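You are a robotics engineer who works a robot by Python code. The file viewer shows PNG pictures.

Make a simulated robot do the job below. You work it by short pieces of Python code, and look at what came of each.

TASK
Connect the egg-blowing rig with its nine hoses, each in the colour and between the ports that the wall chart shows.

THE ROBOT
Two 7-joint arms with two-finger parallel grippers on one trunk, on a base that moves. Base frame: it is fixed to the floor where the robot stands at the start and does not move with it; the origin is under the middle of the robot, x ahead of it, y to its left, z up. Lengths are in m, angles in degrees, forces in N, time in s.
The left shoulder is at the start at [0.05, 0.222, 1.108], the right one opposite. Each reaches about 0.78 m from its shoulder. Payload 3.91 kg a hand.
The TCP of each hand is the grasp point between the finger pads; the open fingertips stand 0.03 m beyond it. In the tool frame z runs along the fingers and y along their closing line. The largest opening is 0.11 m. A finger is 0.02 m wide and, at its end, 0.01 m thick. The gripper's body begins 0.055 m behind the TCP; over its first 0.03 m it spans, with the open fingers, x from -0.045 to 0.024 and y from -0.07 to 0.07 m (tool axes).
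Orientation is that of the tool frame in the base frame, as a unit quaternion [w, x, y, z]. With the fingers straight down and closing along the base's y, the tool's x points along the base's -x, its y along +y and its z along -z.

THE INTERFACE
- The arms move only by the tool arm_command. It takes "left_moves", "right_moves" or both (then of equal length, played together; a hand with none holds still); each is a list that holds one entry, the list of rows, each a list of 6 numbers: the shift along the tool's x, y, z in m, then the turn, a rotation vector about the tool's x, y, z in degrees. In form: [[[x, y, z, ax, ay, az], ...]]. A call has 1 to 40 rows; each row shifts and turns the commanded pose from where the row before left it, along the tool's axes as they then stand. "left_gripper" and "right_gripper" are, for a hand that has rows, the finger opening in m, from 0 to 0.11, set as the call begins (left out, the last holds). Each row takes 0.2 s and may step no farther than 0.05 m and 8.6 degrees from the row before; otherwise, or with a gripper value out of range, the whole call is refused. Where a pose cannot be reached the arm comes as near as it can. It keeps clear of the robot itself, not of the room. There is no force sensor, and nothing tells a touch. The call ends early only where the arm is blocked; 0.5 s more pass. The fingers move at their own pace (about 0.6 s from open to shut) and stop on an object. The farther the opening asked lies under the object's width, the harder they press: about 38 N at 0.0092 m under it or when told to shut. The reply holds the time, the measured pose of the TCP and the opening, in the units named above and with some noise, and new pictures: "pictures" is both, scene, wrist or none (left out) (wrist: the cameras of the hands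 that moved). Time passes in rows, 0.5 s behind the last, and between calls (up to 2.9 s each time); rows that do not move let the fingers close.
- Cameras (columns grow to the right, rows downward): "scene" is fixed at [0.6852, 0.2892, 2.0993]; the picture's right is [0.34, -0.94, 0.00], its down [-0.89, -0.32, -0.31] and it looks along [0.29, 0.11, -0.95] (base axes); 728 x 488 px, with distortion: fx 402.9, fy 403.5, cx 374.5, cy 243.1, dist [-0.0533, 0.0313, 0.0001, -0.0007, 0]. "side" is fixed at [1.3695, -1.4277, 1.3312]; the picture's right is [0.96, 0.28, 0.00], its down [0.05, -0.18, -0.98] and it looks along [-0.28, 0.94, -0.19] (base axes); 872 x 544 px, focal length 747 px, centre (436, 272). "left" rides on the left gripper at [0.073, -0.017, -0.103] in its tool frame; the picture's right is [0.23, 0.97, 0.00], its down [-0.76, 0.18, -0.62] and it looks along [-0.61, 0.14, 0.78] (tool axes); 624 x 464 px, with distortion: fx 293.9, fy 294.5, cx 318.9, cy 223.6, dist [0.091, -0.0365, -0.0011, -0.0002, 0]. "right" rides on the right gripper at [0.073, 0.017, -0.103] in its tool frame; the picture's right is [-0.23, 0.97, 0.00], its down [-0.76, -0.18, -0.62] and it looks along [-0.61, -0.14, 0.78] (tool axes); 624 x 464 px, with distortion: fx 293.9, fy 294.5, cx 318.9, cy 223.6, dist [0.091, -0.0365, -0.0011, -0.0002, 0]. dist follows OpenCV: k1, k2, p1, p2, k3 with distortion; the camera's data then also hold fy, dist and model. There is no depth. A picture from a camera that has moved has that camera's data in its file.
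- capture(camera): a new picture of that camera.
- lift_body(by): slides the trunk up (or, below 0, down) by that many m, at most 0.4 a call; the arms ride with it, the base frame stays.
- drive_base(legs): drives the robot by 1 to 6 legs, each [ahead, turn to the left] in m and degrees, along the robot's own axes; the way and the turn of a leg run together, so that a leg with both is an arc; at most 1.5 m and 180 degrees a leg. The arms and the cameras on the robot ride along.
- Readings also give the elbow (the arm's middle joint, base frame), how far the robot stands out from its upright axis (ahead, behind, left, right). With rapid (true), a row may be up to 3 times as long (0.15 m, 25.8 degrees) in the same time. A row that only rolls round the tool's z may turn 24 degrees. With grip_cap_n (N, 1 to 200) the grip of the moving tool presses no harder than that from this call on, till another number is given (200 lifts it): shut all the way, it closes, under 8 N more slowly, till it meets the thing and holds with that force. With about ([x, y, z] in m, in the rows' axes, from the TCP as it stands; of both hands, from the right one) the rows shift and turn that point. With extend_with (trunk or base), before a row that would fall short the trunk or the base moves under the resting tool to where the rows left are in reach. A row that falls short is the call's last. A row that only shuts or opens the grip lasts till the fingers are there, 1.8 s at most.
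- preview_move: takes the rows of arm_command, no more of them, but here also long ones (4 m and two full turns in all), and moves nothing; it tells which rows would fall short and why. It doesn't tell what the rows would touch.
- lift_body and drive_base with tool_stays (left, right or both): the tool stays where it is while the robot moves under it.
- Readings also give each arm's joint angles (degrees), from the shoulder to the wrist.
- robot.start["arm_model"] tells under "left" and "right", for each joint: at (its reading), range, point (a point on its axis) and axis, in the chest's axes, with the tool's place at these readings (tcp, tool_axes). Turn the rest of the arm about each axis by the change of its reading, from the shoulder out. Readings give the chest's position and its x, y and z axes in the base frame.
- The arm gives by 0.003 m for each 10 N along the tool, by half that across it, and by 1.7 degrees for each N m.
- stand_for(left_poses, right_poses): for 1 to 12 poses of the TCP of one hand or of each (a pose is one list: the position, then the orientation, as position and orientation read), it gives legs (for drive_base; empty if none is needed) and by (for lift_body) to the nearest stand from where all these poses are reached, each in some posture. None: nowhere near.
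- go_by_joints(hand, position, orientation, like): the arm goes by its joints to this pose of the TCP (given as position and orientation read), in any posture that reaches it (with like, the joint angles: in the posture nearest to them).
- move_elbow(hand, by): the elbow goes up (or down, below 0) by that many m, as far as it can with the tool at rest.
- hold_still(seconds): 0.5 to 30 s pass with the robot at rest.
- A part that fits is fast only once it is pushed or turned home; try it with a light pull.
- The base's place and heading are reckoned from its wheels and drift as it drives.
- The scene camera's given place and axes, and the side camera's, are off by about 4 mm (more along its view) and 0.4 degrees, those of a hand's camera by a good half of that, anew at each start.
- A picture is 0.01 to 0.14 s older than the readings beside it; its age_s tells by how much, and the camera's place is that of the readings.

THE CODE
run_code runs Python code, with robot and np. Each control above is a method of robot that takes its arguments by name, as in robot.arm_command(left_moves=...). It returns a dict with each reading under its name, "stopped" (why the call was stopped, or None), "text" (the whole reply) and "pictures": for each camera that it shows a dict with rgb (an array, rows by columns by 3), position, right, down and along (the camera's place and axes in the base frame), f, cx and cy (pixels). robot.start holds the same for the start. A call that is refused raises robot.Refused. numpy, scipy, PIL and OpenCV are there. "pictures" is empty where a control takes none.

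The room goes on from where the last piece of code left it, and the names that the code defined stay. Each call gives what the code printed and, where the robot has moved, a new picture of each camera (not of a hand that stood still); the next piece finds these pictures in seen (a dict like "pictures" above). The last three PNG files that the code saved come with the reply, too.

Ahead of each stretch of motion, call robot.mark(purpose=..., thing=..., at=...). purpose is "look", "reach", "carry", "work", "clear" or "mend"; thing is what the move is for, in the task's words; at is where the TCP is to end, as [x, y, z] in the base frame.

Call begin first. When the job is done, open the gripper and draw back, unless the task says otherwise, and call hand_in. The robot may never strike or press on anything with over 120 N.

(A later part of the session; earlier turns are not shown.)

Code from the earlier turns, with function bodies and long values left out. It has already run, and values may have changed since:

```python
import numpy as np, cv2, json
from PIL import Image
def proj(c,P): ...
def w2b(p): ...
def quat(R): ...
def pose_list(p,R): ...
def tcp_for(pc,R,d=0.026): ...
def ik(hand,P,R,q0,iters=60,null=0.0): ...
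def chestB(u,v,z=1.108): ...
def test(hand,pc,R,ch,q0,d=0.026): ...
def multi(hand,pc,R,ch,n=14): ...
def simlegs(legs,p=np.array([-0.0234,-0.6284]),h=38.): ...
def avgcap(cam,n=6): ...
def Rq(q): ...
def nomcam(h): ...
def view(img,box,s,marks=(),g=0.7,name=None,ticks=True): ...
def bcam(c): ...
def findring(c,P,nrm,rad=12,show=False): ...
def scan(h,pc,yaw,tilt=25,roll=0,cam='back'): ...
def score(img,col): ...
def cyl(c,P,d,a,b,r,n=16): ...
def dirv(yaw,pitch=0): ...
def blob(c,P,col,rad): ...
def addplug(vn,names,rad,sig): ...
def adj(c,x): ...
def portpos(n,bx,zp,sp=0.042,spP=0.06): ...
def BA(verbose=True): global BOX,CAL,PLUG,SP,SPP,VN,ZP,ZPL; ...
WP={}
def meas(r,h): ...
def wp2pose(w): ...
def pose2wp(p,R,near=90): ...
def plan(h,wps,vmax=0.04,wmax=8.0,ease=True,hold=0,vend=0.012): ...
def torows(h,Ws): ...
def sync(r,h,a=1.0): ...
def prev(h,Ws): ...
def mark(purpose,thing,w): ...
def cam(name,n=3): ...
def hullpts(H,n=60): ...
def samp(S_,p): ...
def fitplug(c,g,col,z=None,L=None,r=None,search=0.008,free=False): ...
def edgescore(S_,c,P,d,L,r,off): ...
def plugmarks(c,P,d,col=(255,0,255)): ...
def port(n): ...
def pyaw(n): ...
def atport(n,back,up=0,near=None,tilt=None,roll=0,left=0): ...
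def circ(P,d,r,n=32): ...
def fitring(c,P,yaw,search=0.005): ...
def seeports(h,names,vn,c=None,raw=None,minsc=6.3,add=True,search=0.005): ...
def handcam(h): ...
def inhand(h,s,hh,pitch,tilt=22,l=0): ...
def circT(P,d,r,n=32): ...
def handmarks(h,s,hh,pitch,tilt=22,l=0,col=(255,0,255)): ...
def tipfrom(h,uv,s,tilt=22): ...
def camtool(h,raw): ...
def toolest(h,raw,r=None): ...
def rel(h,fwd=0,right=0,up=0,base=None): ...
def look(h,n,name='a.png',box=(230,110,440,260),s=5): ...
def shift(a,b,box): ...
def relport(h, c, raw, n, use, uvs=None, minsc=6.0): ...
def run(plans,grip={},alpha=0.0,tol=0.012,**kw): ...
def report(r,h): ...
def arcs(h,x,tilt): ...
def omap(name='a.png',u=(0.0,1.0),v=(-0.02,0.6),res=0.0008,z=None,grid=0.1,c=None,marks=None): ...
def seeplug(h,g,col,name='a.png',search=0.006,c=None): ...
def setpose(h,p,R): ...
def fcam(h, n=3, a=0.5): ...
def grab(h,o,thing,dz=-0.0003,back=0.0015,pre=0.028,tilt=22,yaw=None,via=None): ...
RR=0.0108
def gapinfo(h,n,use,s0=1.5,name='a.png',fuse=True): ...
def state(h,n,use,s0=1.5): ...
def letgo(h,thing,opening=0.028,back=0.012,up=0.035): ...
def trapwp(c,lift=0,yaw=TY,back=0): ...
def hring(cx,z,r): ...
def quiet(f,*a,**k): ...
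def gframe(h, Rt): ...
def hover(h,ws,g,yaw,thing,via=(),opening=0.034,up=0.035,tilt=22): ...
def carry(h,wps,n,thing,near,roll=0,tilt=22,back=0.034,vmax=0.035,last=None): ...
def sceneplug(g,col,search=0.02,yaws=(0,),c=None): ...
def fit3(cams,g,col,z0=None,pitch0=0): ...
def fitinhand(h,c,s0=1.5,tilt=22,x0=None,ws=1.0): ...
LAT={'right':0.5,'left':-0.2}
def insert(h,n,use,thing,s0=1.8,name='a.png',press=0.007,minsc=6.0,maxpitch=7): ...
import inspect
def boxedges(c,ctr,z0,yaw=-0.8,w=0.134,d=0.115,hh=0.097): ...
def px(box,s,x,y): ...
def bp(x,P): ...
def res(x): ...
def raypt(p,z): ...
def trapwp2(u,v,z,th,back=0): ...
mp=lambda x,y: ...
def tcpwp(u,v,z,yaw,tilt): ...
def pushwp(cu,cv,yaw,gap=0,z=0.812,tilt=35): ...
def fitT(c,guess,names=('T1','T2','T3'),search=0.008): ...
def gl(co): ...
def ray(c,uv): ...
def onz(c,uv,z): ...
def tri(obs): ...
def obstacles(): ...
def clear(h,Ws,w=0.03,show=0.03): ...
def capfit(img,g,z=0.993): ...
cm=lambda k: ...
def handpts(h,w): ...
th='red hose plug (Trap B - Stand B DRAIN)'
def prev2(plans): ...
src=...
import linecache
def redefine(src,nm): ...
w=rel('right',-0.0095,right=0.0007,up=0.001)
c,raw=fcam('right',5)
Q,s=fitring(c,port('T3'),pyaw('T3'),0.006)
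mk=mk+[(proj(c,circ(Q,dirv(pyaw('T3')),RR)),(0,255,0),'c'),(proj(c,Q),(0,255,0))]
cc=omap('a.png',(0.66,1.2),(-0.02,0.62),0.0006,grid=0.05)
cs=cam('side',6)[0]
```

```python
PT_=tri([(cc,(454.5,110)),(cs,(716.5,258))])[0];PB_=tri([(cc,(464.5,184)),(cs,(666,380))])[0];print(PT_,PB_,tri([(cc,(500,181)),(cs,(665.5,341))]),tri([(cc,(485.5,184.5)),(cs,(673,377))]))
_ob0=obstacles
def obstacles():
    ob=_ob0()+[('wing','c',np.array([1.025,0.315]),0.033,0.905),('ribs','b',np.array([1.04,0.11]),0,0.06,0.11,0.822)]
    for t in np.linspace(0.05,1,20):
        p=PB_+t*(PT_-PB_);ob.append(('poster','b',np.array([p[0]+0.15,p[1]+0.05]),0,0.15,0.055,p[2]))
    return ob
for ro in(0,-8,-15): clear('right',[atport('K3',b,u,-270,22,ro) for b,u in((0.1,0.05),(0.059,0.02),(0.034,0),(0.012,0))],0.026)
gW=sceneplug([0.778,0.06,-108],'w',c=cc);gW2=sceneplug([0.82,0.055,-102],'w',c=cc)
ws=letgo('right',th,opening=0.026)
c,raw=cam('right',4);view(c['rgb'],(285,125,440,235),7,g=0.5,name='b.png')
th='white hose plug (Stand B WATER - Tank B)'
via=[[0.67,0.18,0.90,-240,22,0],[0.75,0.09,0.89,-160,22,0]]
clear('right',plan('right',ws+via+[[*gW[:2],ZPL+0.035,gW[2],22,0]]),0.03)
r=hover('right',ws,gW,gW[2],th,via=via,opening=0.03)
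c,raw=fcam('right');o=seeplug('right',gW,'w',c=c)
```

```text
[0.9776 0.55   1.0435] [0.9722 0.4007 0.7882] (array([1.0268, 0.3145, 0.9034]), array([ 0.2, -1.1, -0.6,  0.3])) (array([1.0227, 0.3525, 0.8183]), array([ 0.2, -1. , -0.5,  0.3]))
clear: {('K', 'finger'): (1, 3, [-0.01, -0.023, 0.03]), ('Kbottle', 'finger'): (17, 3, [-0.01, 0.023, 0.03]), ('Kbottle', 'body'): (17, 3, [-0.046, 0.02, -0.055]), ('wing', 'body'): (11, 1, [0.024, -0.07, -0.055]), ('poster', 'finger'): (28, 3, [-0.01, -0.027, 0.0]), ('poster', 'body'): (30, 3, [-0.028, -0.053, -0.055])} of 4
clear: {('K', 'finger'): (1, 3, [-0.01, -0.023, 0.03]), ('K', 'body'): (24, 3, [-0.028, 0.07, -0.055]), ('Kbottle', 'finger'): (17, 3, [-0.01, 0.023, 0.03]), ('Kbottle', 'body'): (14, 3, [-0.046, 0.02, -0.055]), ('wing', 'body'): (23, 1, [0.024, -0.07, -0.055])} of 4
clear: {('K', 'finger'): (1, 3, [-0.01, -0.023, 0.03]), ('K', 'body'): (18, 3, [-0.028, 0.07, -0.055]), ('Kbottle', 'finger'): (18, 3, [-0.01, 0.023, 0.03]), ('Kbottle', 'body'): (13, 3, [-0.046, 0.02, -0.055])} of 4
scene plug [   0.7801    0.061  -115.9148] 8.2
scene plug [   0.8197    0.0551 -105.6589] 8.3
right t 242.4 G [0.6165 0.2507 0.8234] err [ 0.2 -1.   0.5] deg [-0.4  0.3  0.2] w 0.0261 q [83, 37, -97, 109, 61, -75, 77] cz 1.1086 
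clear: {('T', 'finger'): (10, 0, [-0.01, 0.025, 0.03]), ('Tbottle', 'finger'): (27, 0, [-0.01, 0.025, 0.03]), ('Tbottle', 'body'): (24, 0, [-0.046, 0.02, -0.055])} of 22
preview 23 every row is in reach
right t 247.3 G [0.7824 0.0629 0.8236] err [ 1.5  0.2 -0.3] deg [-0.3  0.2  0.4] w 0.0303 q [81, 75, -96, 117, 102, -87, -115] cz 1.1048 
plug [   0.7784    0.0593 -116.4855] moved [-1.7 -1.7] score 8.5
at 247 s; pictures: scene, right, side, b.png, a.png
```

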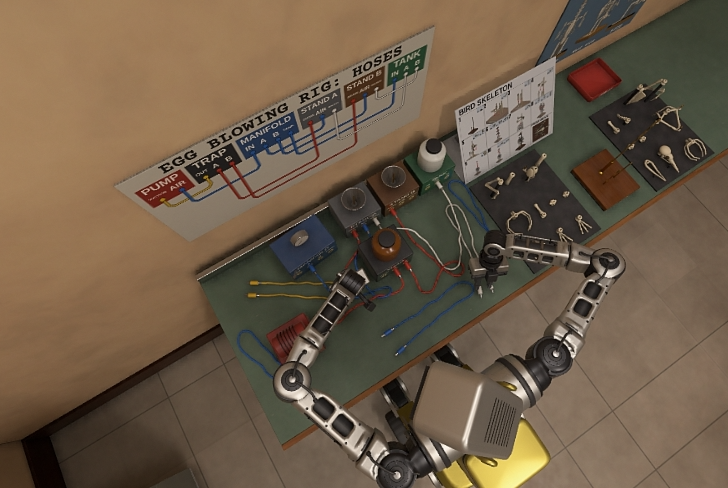

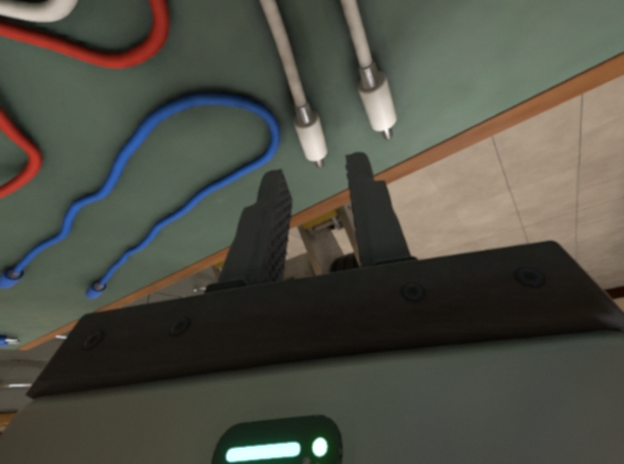

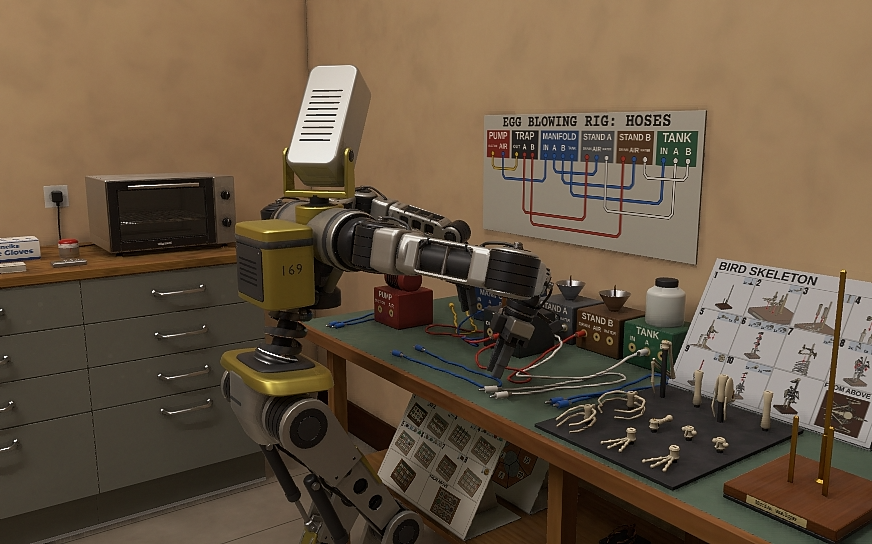

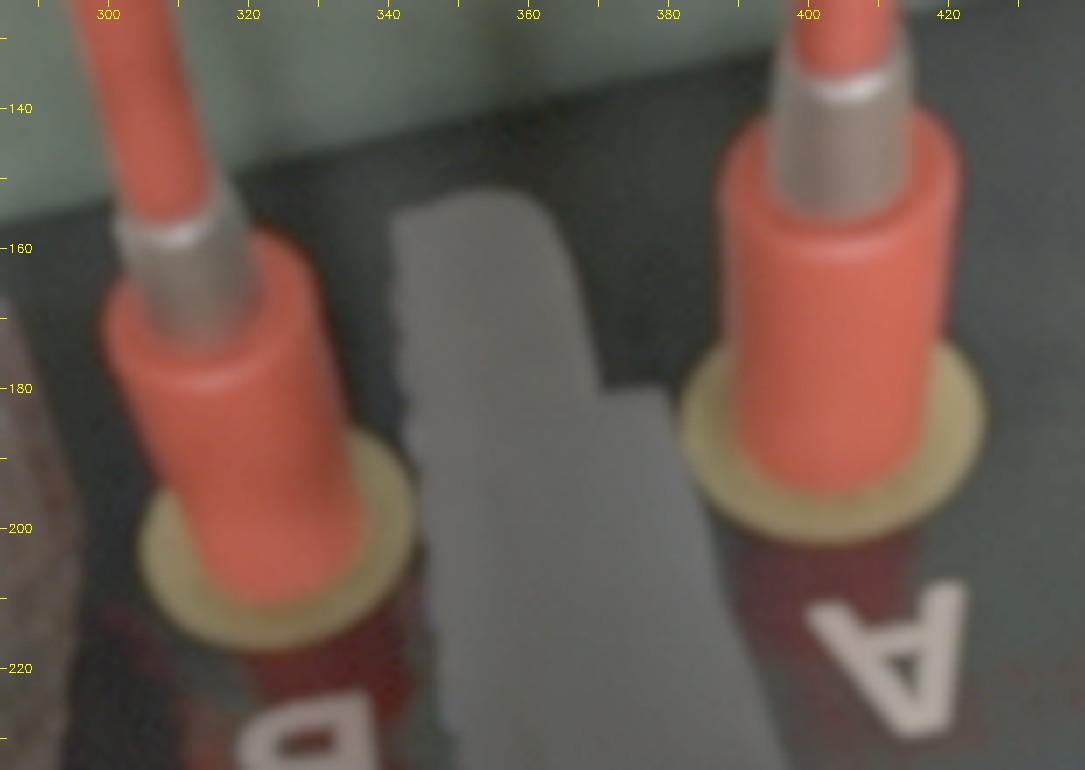

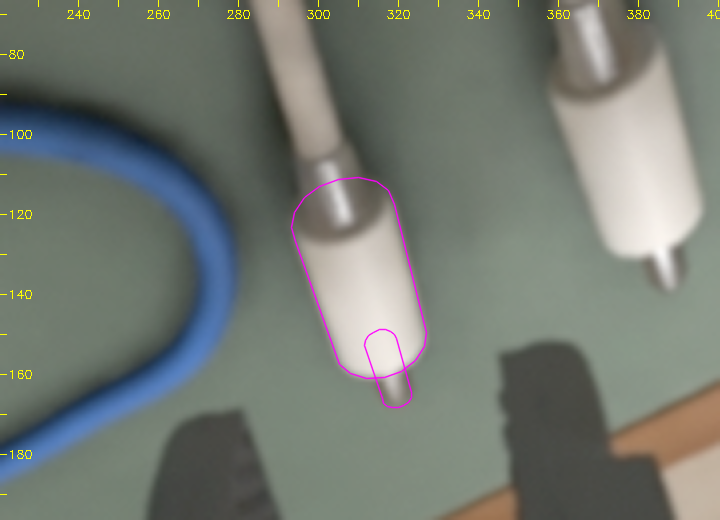

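```python
q=onz(c,(279,138),0.785);print(q,(q[:2]-o[:2])@dirv(o[2]-90)[:2])
wps=[[0.785,0.075,0.845,-122,22,0],[0.85,0.19,0.93,-195,22,0],[0.905,0.31,0.895,-260,22,-8]]
r=grab('right',o,th,pre=0.022)
clear('right',plan('right',wps+[atport('K3',0.059,0.02,-270,22,-10),atport('K3',0.034,0.0015,-270,22,-10)])+[atport('K3',0.012,0,-270,22,-10)],0.012)
r=carry('right',wps,'K3',th,-270,roll=-10)
```

```text
[0.7622 0.0684 0.785 ] 0.01851367511433791
right t 248.2 G [0.7797 0.0596 0.791 ] err [ 0.7 -1.   2.5] deg [0.  0.2 0.1] w 0.0219 q [76, 74, -98, 116, 98, -82, -114] cz 1.1057 
right t 248.7 G [0.7795 0.0615 0.7921] err [0.6 0.8 3.5] deg [0.1 0.5 0.2] w 0.0122 q [76, 74, -98, 116, 98, -81, -115] cz 1.1055 
clear: {('K', 'finger'): (1, 25, [-0.01, -0.016, 0.03]), ('K', 'body'): (22, 25, [-0.028, 0.07, -0.055]), ('Kbottle', 'finger'): (20, 25, [-0.01, 0.016, 0.03]), ('Kbottle', 'body'): (13, 25, [-0.046, 0.02, -0.055]), ('wing', 'body'): (27, 22, [0.024, -0.07, -0.055])} of 26
preview 27 every row is in reach
right t 254.4 G [0.9195 0.4158 0.8239] err [0.9 0.6 1. ] deg [ 0.2 -0.  -0.2] w 0.0122 q [82, 43, -94, 53, 76, -60, 13] cz 1.106
at 254 s; pictures: scene, right, side
```

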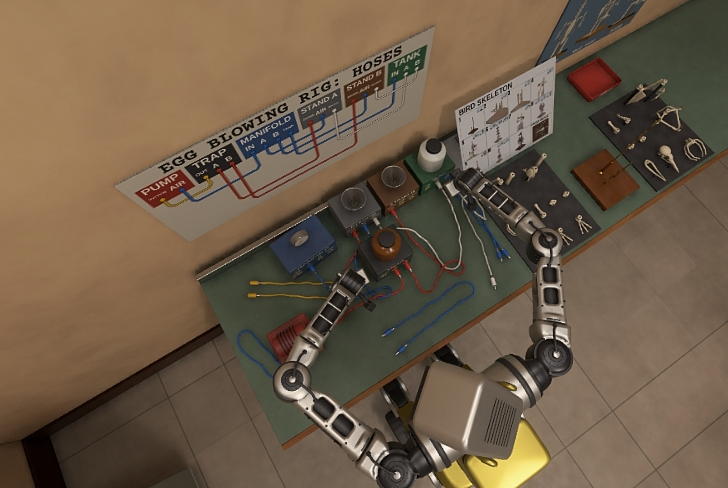

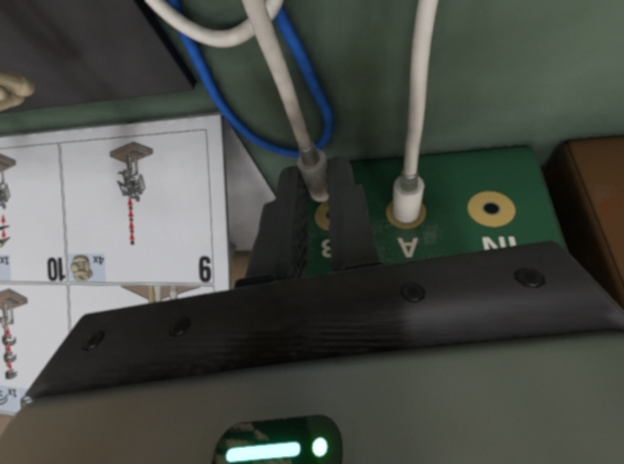

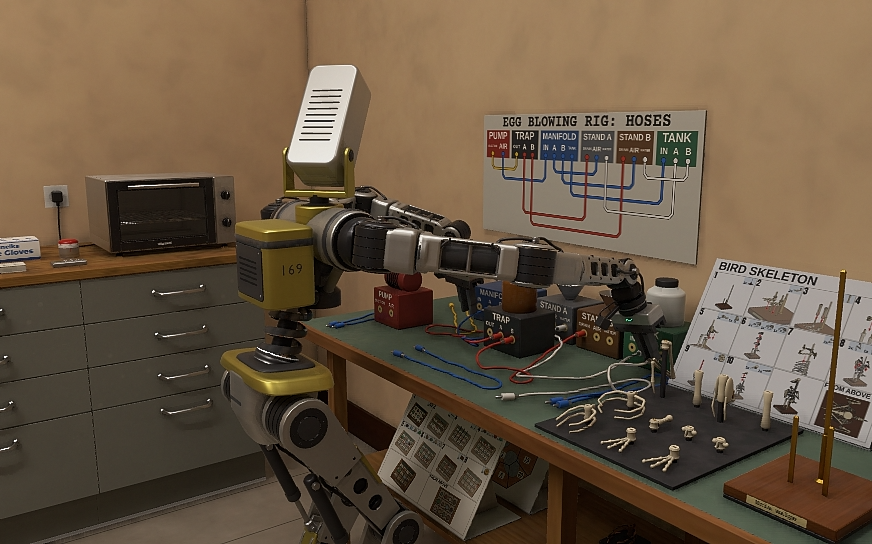

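```python
c,raw=cam('right',5)
x,mk=fitinhand('right',c,1.8,tilt=22)
o=relport('right',c,raw,'K3',['K1','K2','K3'],minsc=5.5)
Image.fromarray(np.hstack([view(c['rgb'],(285,135,350,240),8,mk,g=0.5),view(c['rgb'],(285,135,350,240),8,g=0.5)])).save('a.png')
```

```text
in hand s,h,pitch,l [ 1.54 -4.33  2.   -0.12] score 2.4
used ['K1', 'K2', 'K3'] pose fix [ 0.86 -1.58  0.45 -0.05  0.08] sd [0.16 0.61 0.33] port in grip frame fwd,right,up [35.7 -1.2 -1.8]
at 254 s; pictures: a.png
```

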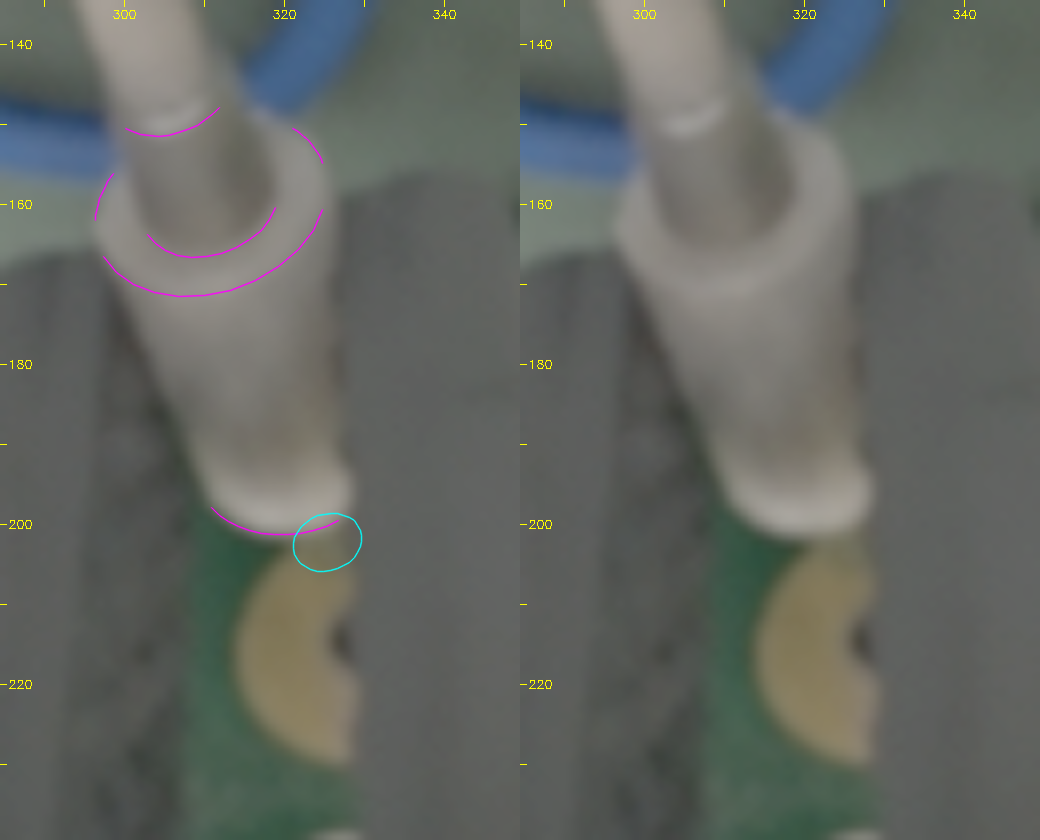

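```python
src=inspect.getsource(insert).replace("-4.5<x[1]<2.5","-5.5<x[1]<2.5").replace("du=o[2]-x[1]+0.8","du=o[2]-x[1]+(1.7 if n[0]=='T' else 1.1)");redefine(src,'ins3')
ok=insert('right','K3',['K1','K2','K3'],th,minsc=5.5)
```

```text
hand [ 1.5 -4.3  2.1 -0.1] port [35.7 -1.2 -1.8] gap 7.6 right -1.4 up 3.6
hand [ 1.5 -4.6 -0.3 -0.1] port [30.9  0.6 -5.8] gap 2.9 right 0.4 up -0.1
   port [22.6  0.2 -6.3] shoulder gap 9.1 give 0.4
   port [15.4  0.2 -5.5] shoulder gap 1.8 give 6.0
   port [15.5  0.3 -5.5] shoulder gap 2.0 give -0.8
SEATED
at 258 s; pictures: scene, right, side, a.png
```

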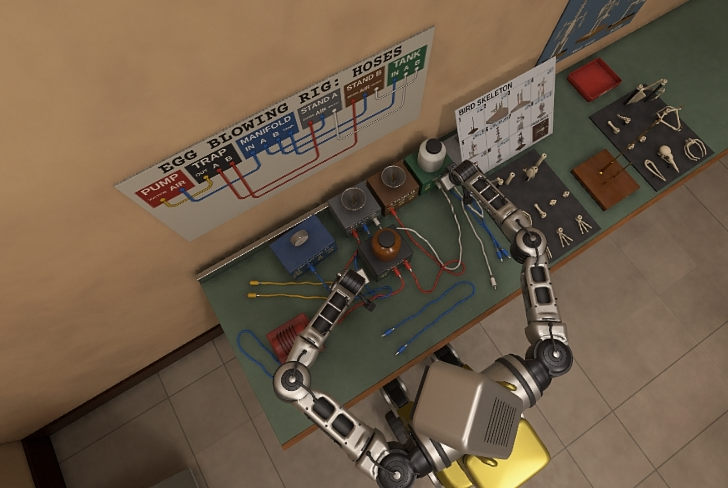

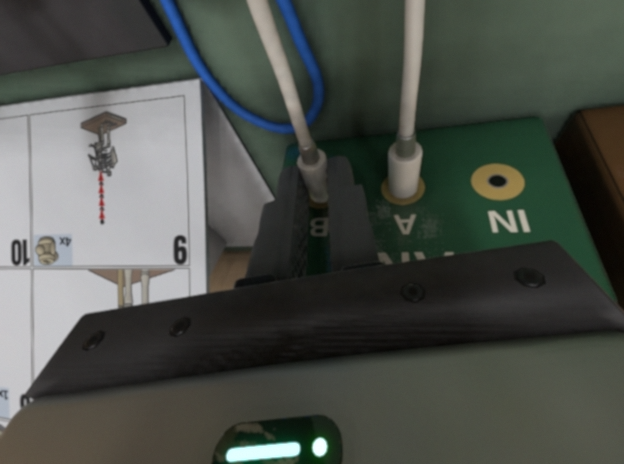

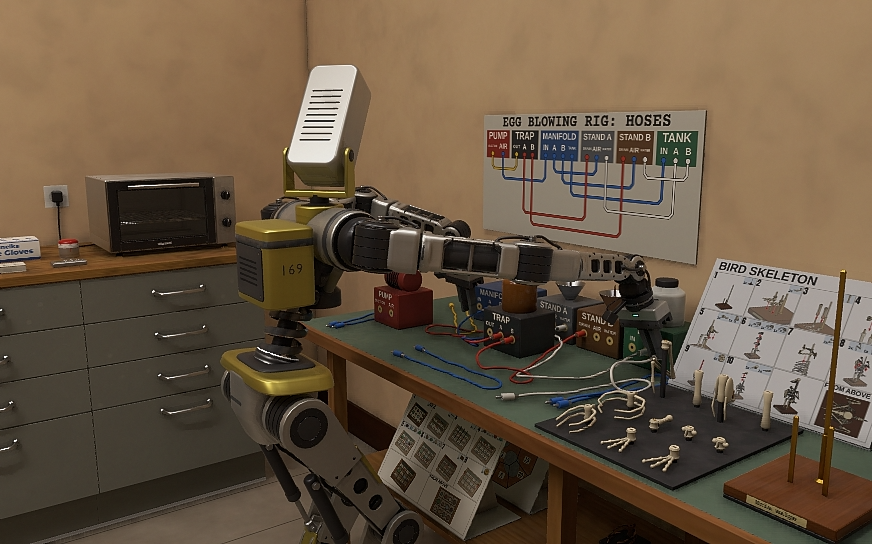

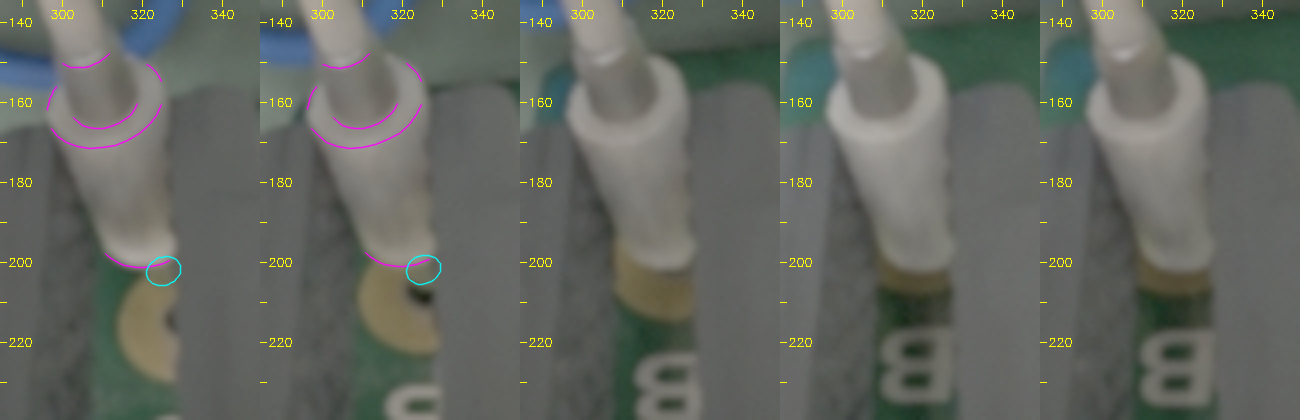

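```python
ws=letgo('right',th,opening=0.026)
c,raw=cam('right',4);view(c['rgb'],(285,125,440,235),6,g=0.5,name='b.png')
gW2=sceneplug(gW2,'w')
via=[[0.90,0.35,0.91,-262,22,-8],[0.855,0.19,0.92,-190,22,0],[0.826,0.08,0.865,-122,22,0]]
clear('right',plan('right',ws+via+[[*gW2[:2],ZPL+0.035,gW2[2],22,0]]),0.03)
r=hover('right',ws,gW2,gW2[2],th,via=via,opening=0.03)
c,raw=fcam('right');o=seeplug('right',gW2,'w',c=c)
omap('c.png',(0.55,1.1),(-0.02,0.5),0.0006,grid=0.05)
```

```text
right t 258.8 G [0.9192 0.4355 0.8264] err [ 2.   1.  -0.8] deg [-0.2  0.1 -0.1] w 0.026 q [82, 35, -92, 37, 79, -62, 4] cz 1.1059 
scene plug [   0.836     0.0589 -110.4809] 8.4
clear: {('K', 'finger'): (8, 0, [-0.01, -0.025, 0.03]), ('Kbottle', 'finger'): (23, 0, [-0.01, 0.025, 0.03]), ('Kbottle', 'body'): (16, 0, [-0.046, 0.02, -0.055])} of 25
preview 26 every row is in reach
right t 264.2 G [0.8365 0.0597 0.8221] err [-0.3 -1.  -1.7] deg [-0.1 -0.1 -0.3] w 0.0302 q [78, 80, -93, 113, 100, -90, -128] cz 1.1063 
plug [   0.8349    0.0568 -112.1194] moved [-1.1 -2.1] score 8.0
at 264 s; pictures: scene, right, side, b.png, a.png, c.png
```

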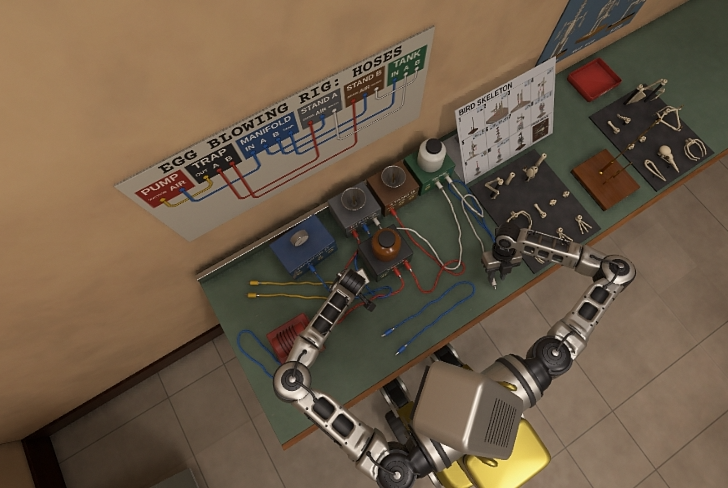

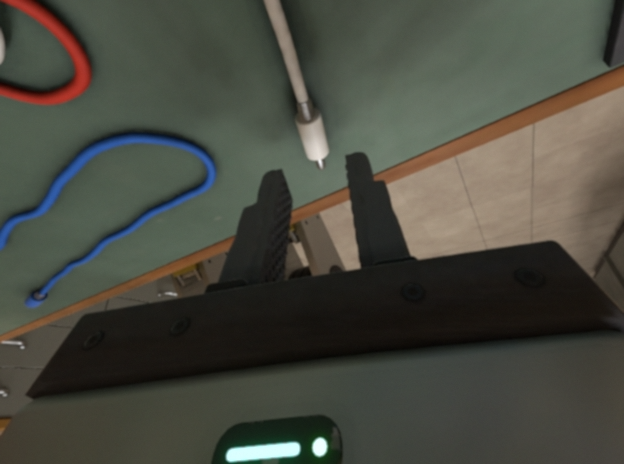

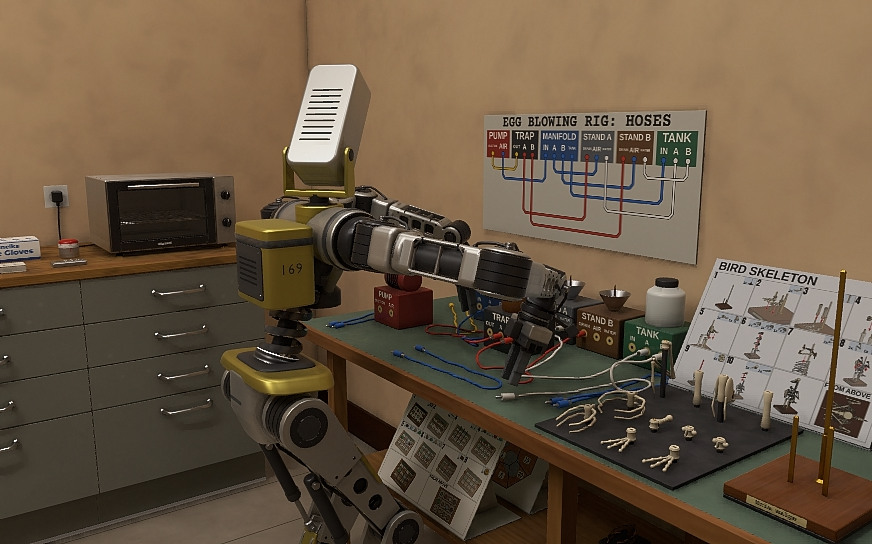

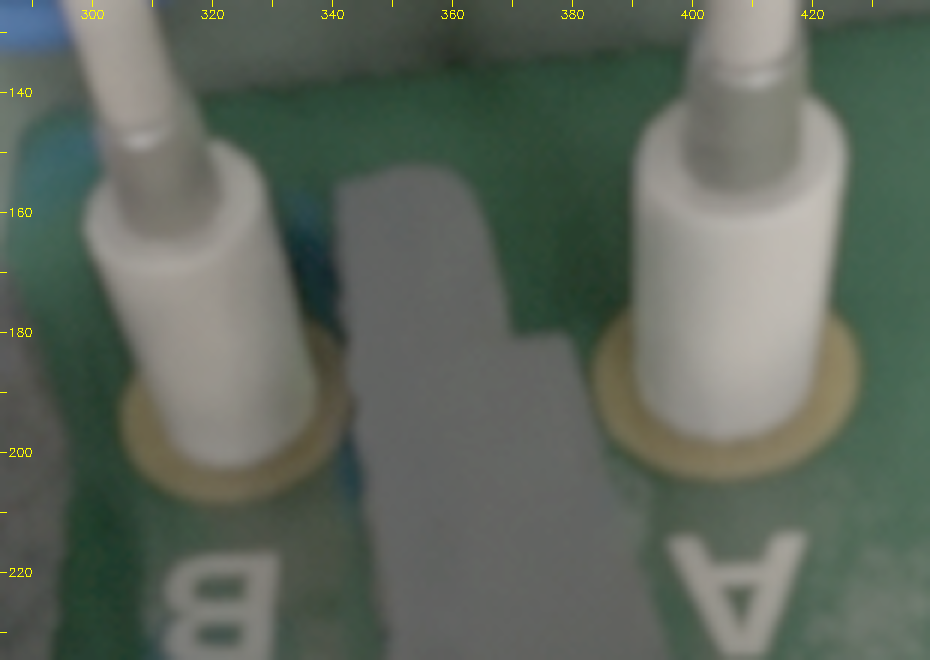

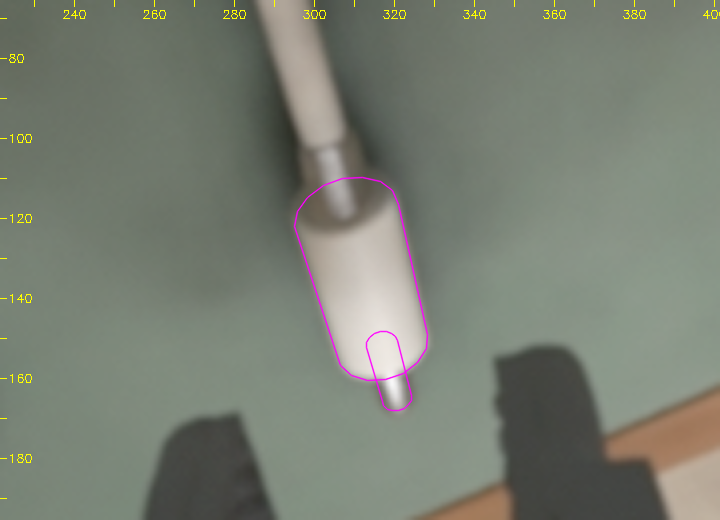

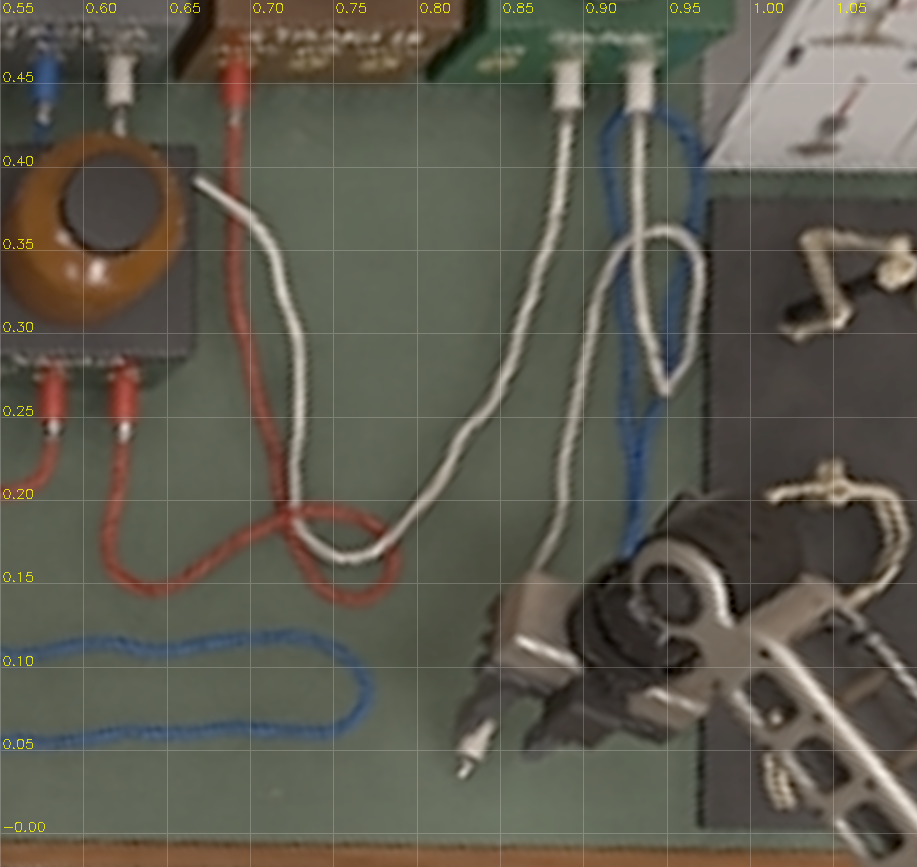

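```python
wps=[[0.828,0.068,0.845,-120,22,0],[0.785,0.17,0.91,-195,22,0],[0.767,0.31,0.89,-262,22,0]]
r=grab('right',o,th,pre=0.026)
clear('right',plan('right',wps+[atport('B3',0.059,0.02,-270),atport('B3',0.034,0.0015,-270)]),0.012)
r=carry('right',wps,'B3',th,-270)
c,raw=cam('right',3);o=relport('right',c,raw,'B3',['B1','B2','B3','K1'],minsc=5.5)
```

```text
right t 265.3 G [0.8343 0.0591 0.7883] err [-1.3  1.  -0.3] deg [-0.2 -0.2  0.3] w 0.026 q [74, 78, -95, 111, 97, -85, -128] cz 1.1063 
right t 265.8 G [0.8344 0.0594 0.7885] err [-1.2  1.4 -0.1] deg [-0.2 -0.2  0.3] w 0.0122 q [74, 78, -95, 111, 97, -85, -128] cz 1.1063 
clear: {('B', 'finger'): (23, 24, [-0.01, -0.016, 0.03])} of 25
preview 28 every row is in reach
right t 271.6 G [0.7673 0.4185 0.8236] err [0.5 1.1 0.6] deg [ 0.1  0.  -0.2] w 0.0122 q [83, 36, -94, 63, 77, -61, 31] cz 1.1058 
used ['B1', 'B2', 'B3', 'K1'] pose fix [ 1.12 -0.69 -0.36 -0.15  0.04] sd [0.12 0.25 0.17] port in grip frame fwd,right,up [33.8 -1.1 -2.2]
at 272 s; pictures: scene, right, side
```

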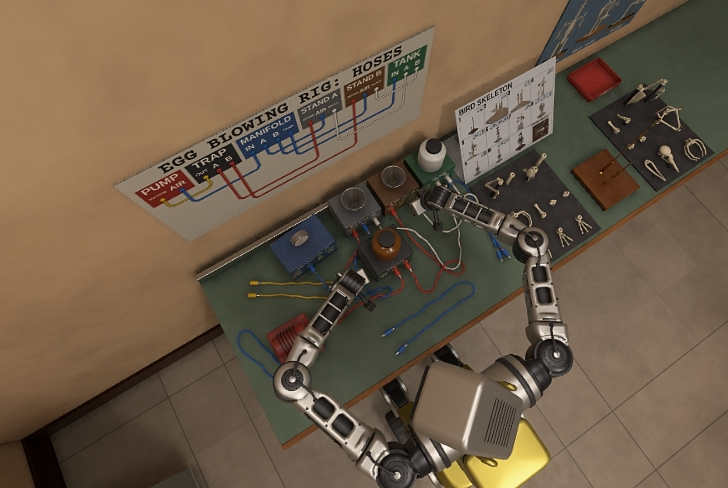

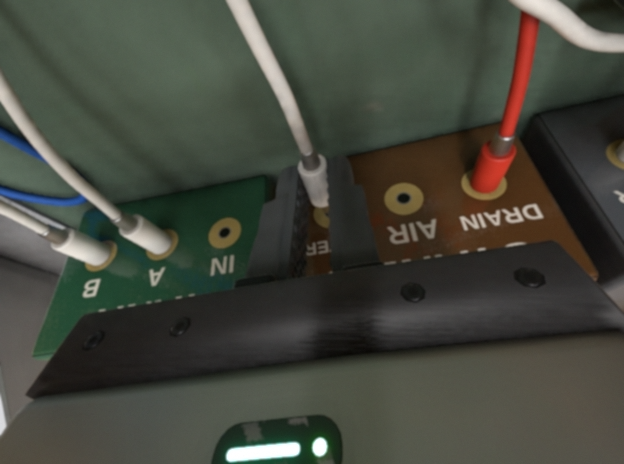

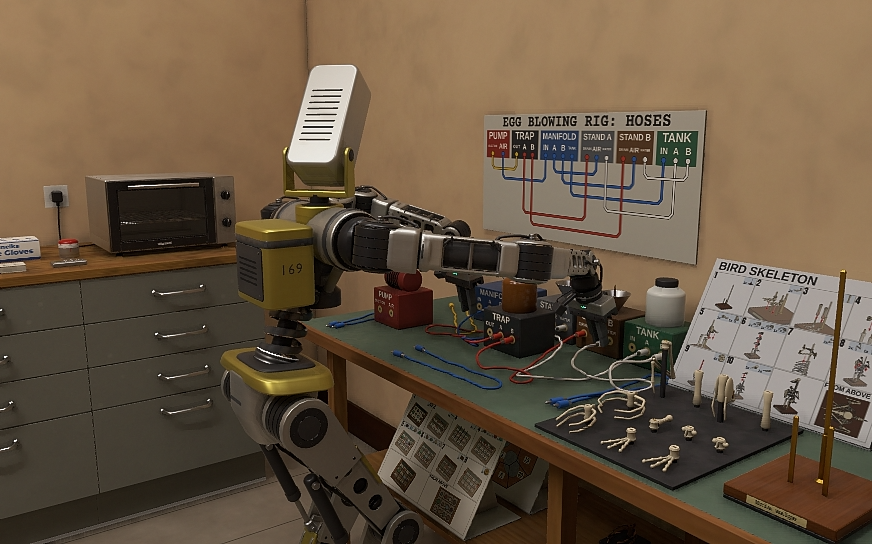

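```python
ok=insert('right','B3',['B1','B2','B3','K1'],th,minsc=5.5)
```

```text
hand [ 1.6 -0.9  5.   0. ] port [33.8 -1.1 -2.1] gap 5.7 right -1.3 up -0.1
hand [ 1.5 -1.2 -0.1 -0.1] port [31.4  0.8 -1.7] gap 3.4 right 0.7 up 0.6
   port [22.8  0.4 -3.4] shoulder gap 9.3 give 1.1
   port [15.8  0.3 -2.8] shoulder gap 2.4 give 5.7
   port [15.7  0.3 -2.9] shoulder gap 2.3 give -2.2
SEATED
at 275 s; pictures: scene, right, side, a.png
```

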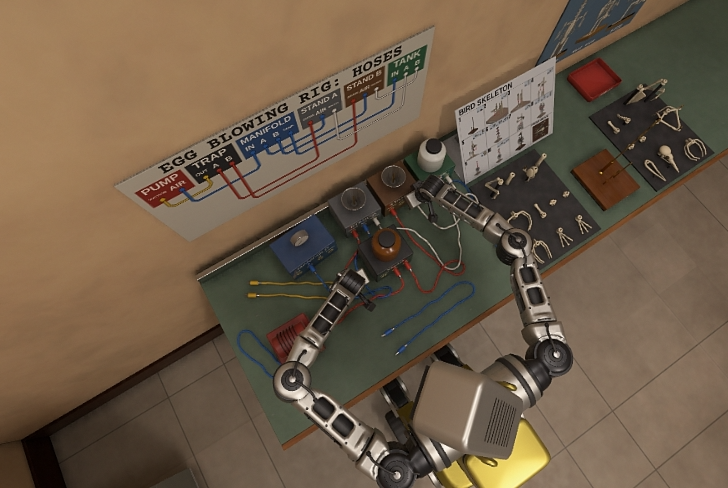

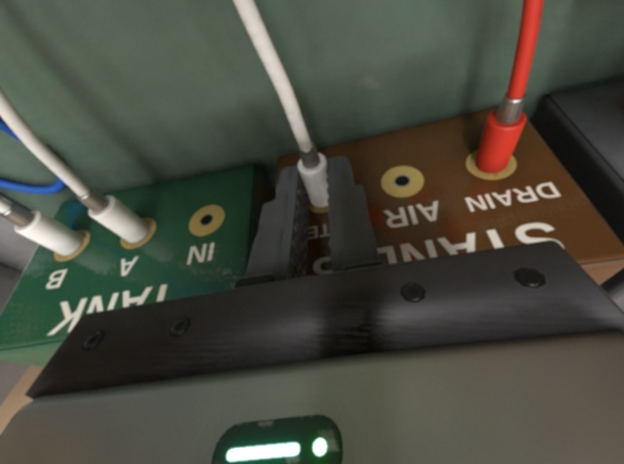

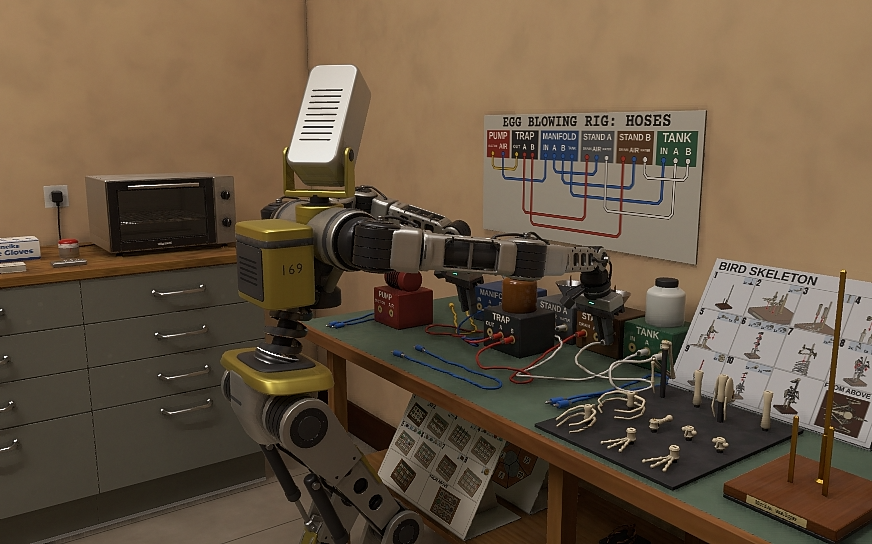

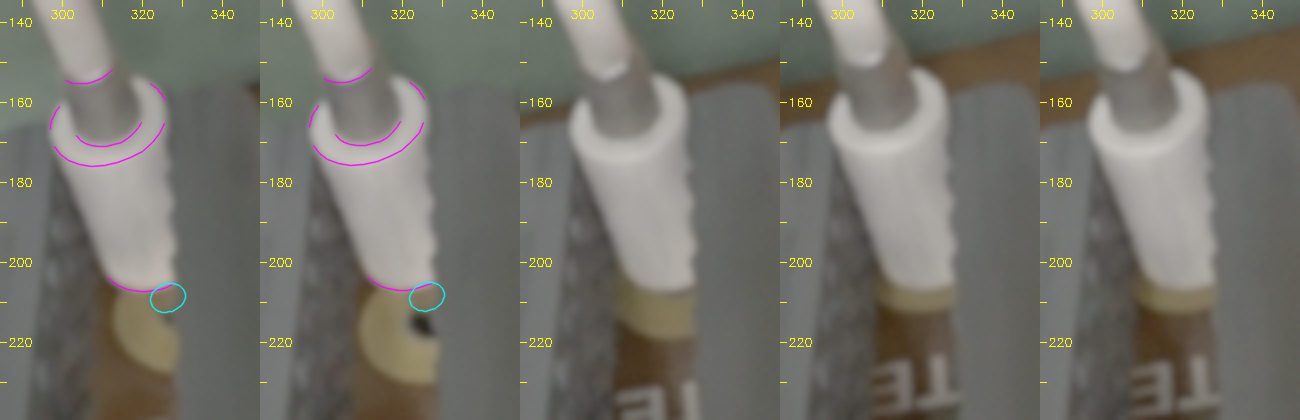

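```python
src=inspect.getsource(insert).replace("(1.7 if n[0]=='T' else 1.1)","(1.7 if n[0]=='T' else 1.4)");redefine(src,'ins4');LAT['right']=0.25
ws=letgo('right',th,opening=0.026)
c,raw=cam('right',4);view(c['rgb'],(285,125,520,235),4,g=0.5,name='b.png')
cc=cam('scene',6)[0];gR=sceneplug([0.934,0.12,-85],'b',search=0.006,c=cc);gL=sceneplug([0.913,0.125,-112],'b',search=0.006,c=cc)
th='blue hose plug (Manifold TANK - Tank IN)'
via=[[0.80,0.35,0.91,-258,22,0],[0.885,0.22,0.93,-180,22,0],[0.928,0.14,0.87,-102,22,0]]
clear('right',plan('right',ws+via+[[*gR[:2],ZPL+0.035,gR[2],22,0]])+[[*gR[:2],ZPL,gR[2],22,0]],0.03)
r=hover('right',ws,gR,gR[2],th,via=via,opening=0.024)
c,raw=fcam('right');oR=seeplug('right',gR,'b',c=c,search=0.004);oL=seeplug('right',gL,'b',c=c,search=0.004,name='a.png')
omap('c.png',(0.55,1.1),(-0.02,0.5),0.0006,grid=0.05)
```

```text
right t 275.9 G [0.7663 0.4362 0.8244] err [0.4 0.1 0.4] deg [-0.1 -0.   0.1] w 0.0262 q [83, 27, -92, 46, 83, -66, 20] cz 1.1059 
scene plug [  0.9332   0.1326 -96.1554] 2.6
scene plug [  0.9081   0.1075 -97.2912] 2.4
clear: {('B', 'finger'): (9, 0, [-0.01, 0.025, 0.03]), ('Bfunnel', 'finger'): (28, 0, [-0.01, 0.025, 0.03]), ('Bfunnel', 'body'): (20, 0, [-0.046, 0.02, -0.055]), ('K', 'finger'): (19, 0, [-0.01, -0.025, 0.03]), ('wing', 'body'): (25, 27, [0.093, 0.039, -0.125]), ('ribs', 'finger'): (16, 27, [0.01, 0.029, 0.0])} of 28
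preview 28 every row is in reach
right t 281.8 G [0.9355 0.1359 0.8253] err [2.1 1.4 1.4] deg [-0.2  0.   0.1] w 0.024 q [81, 71, -93, 84, 95, -99, -161] cz 1.1035 
plug [  0.9325   0.1138 -91.3925] moved [ -0.7 -18.8] score 7.0
plug [   0.9122    0.1213 -105.7585] moved [ 4.  13.8] score 5.6
at 282 s; pictures: scene, right, side, b.png, a.png, c.png
```

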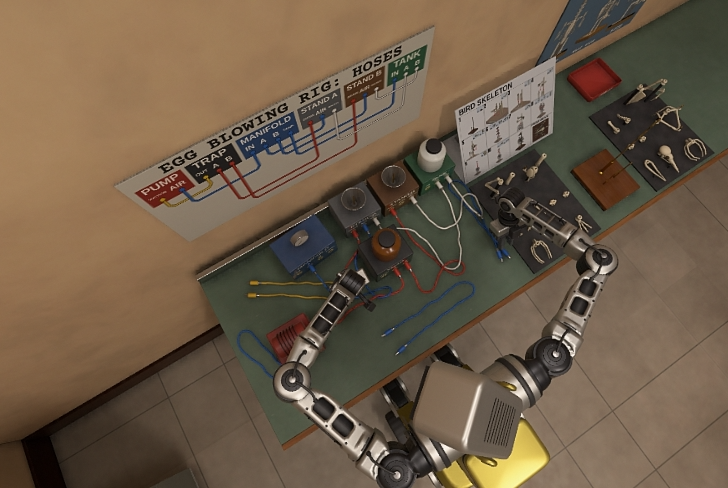

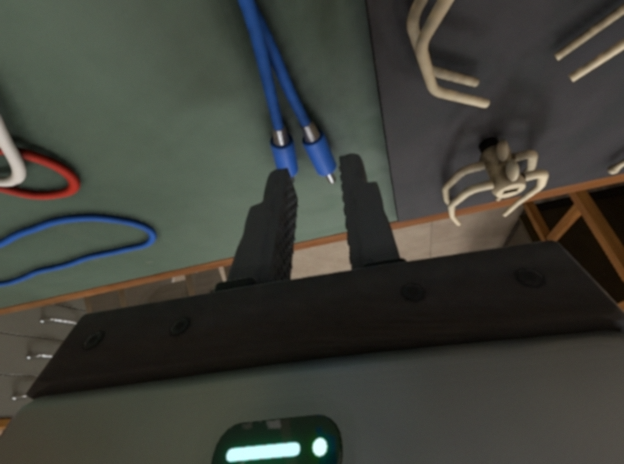

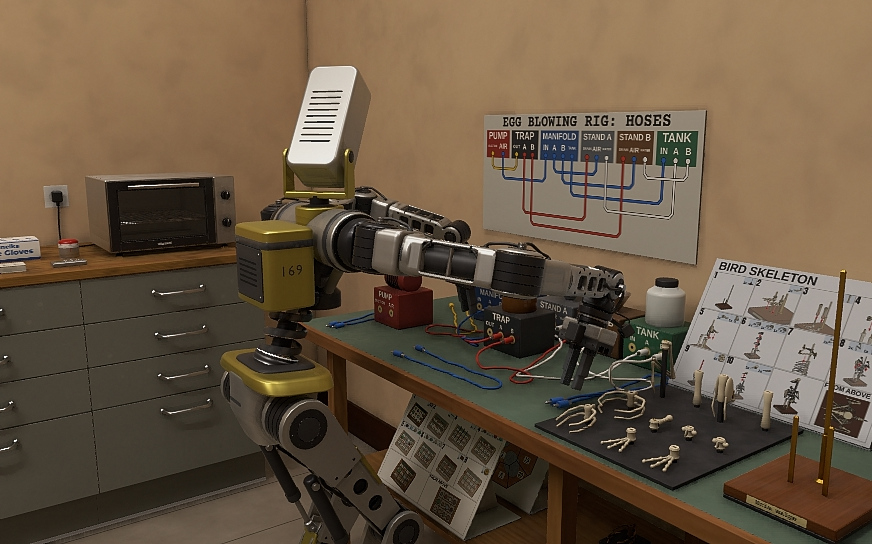

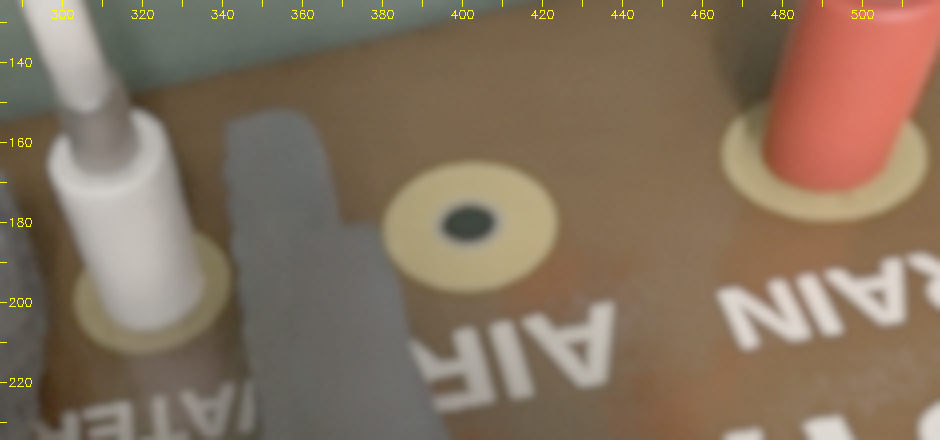

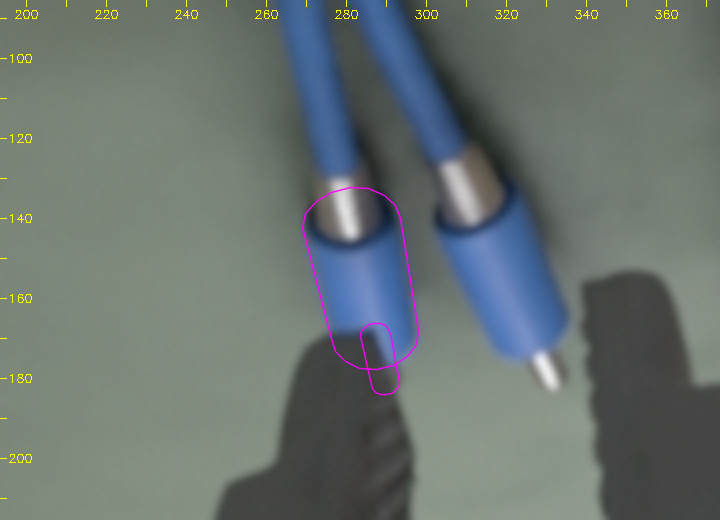

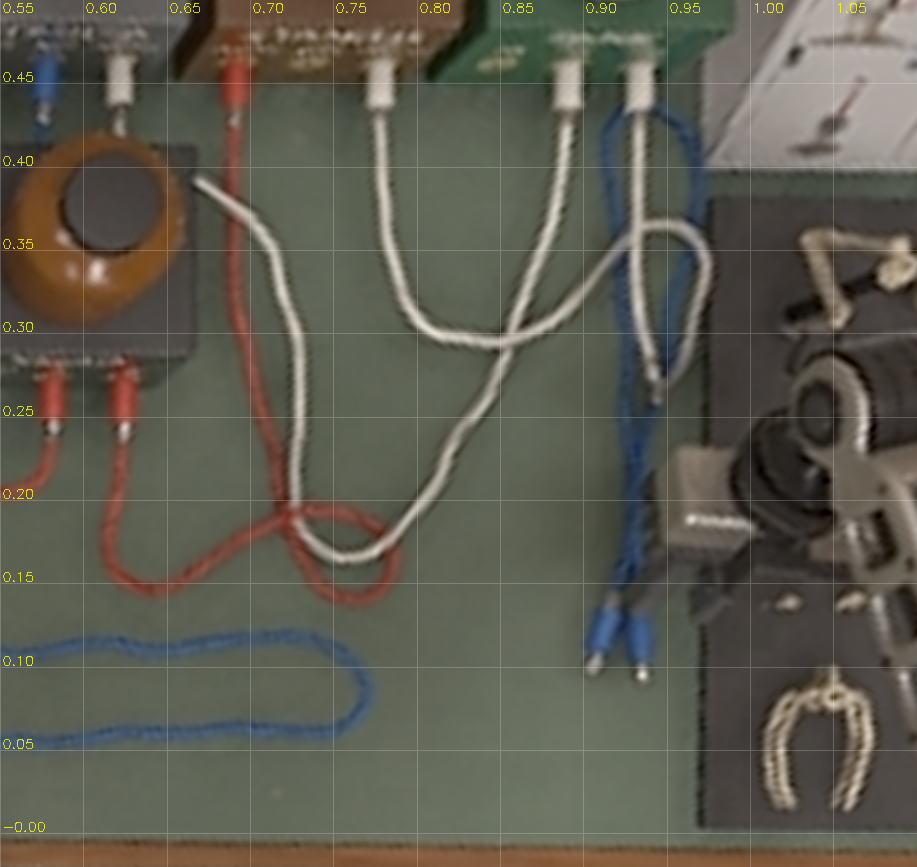

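```python
oL,s=fitplug(c,[0.9122,0.1213,-106],'b',search=0.002);print(oL,s)
print([onz(c,p,ZPL+0.004).round(4) for p in[(279,129),(280.5,145),(306,125),(311,141),(328,173),(332,183)]])
w0=np.array([oL[0],oL[1],ZPL,oL[2],22,0]);w0=rel('right',-0.0015,right=0.0015,base=w0)
W1=plan('right',[rel('right',0.022,up=0.02,base=w0),rel('right',0.029,up=0.008,base=w0),rel('right',0.026,up=0.0008,base=w0),rel('right',0.012,up=0.0005,base=w0),rel('right',0,up=0.0002,base=w0)],vmax=0.011,vend=0.005)
if prev('right',W1):
    mark('reach',th,w0);r=run({'right':W1},{'right':0.021})
    c,raw=cam('right',3);view(c['rgb'],(260,110,400,240),7,plugmarks(c,np.array([*oL[:2],ZPL]),dirv(oL[2])),name='a.png')
```

```text
[   0.9122    0.1213 -105.5288] 5.74598374325077
[array([0.9195, 0.1447, 0.7928]), array([0.9154, 0.1342, 0.7928]), array([0.9336, 0.1418, 0.7928]), array([0.9322, 0.1303, 0.7928]), array([0.9331, 0.1002, 0.7928]), array([0.9326, 0.0891, 0.7928])]
preview 10 every row is in reach
right t 284.2 G [0.9116 0.1256 0.7883] err [ 0.4  2.5 -0.7] deg [ 0.1 -0.2  0.2] w 0.0212 q [76, 71, -93, 87, 97, -92, -150] cz 1.1035
at 284 s; pictures: scene, right, side, a.png
```

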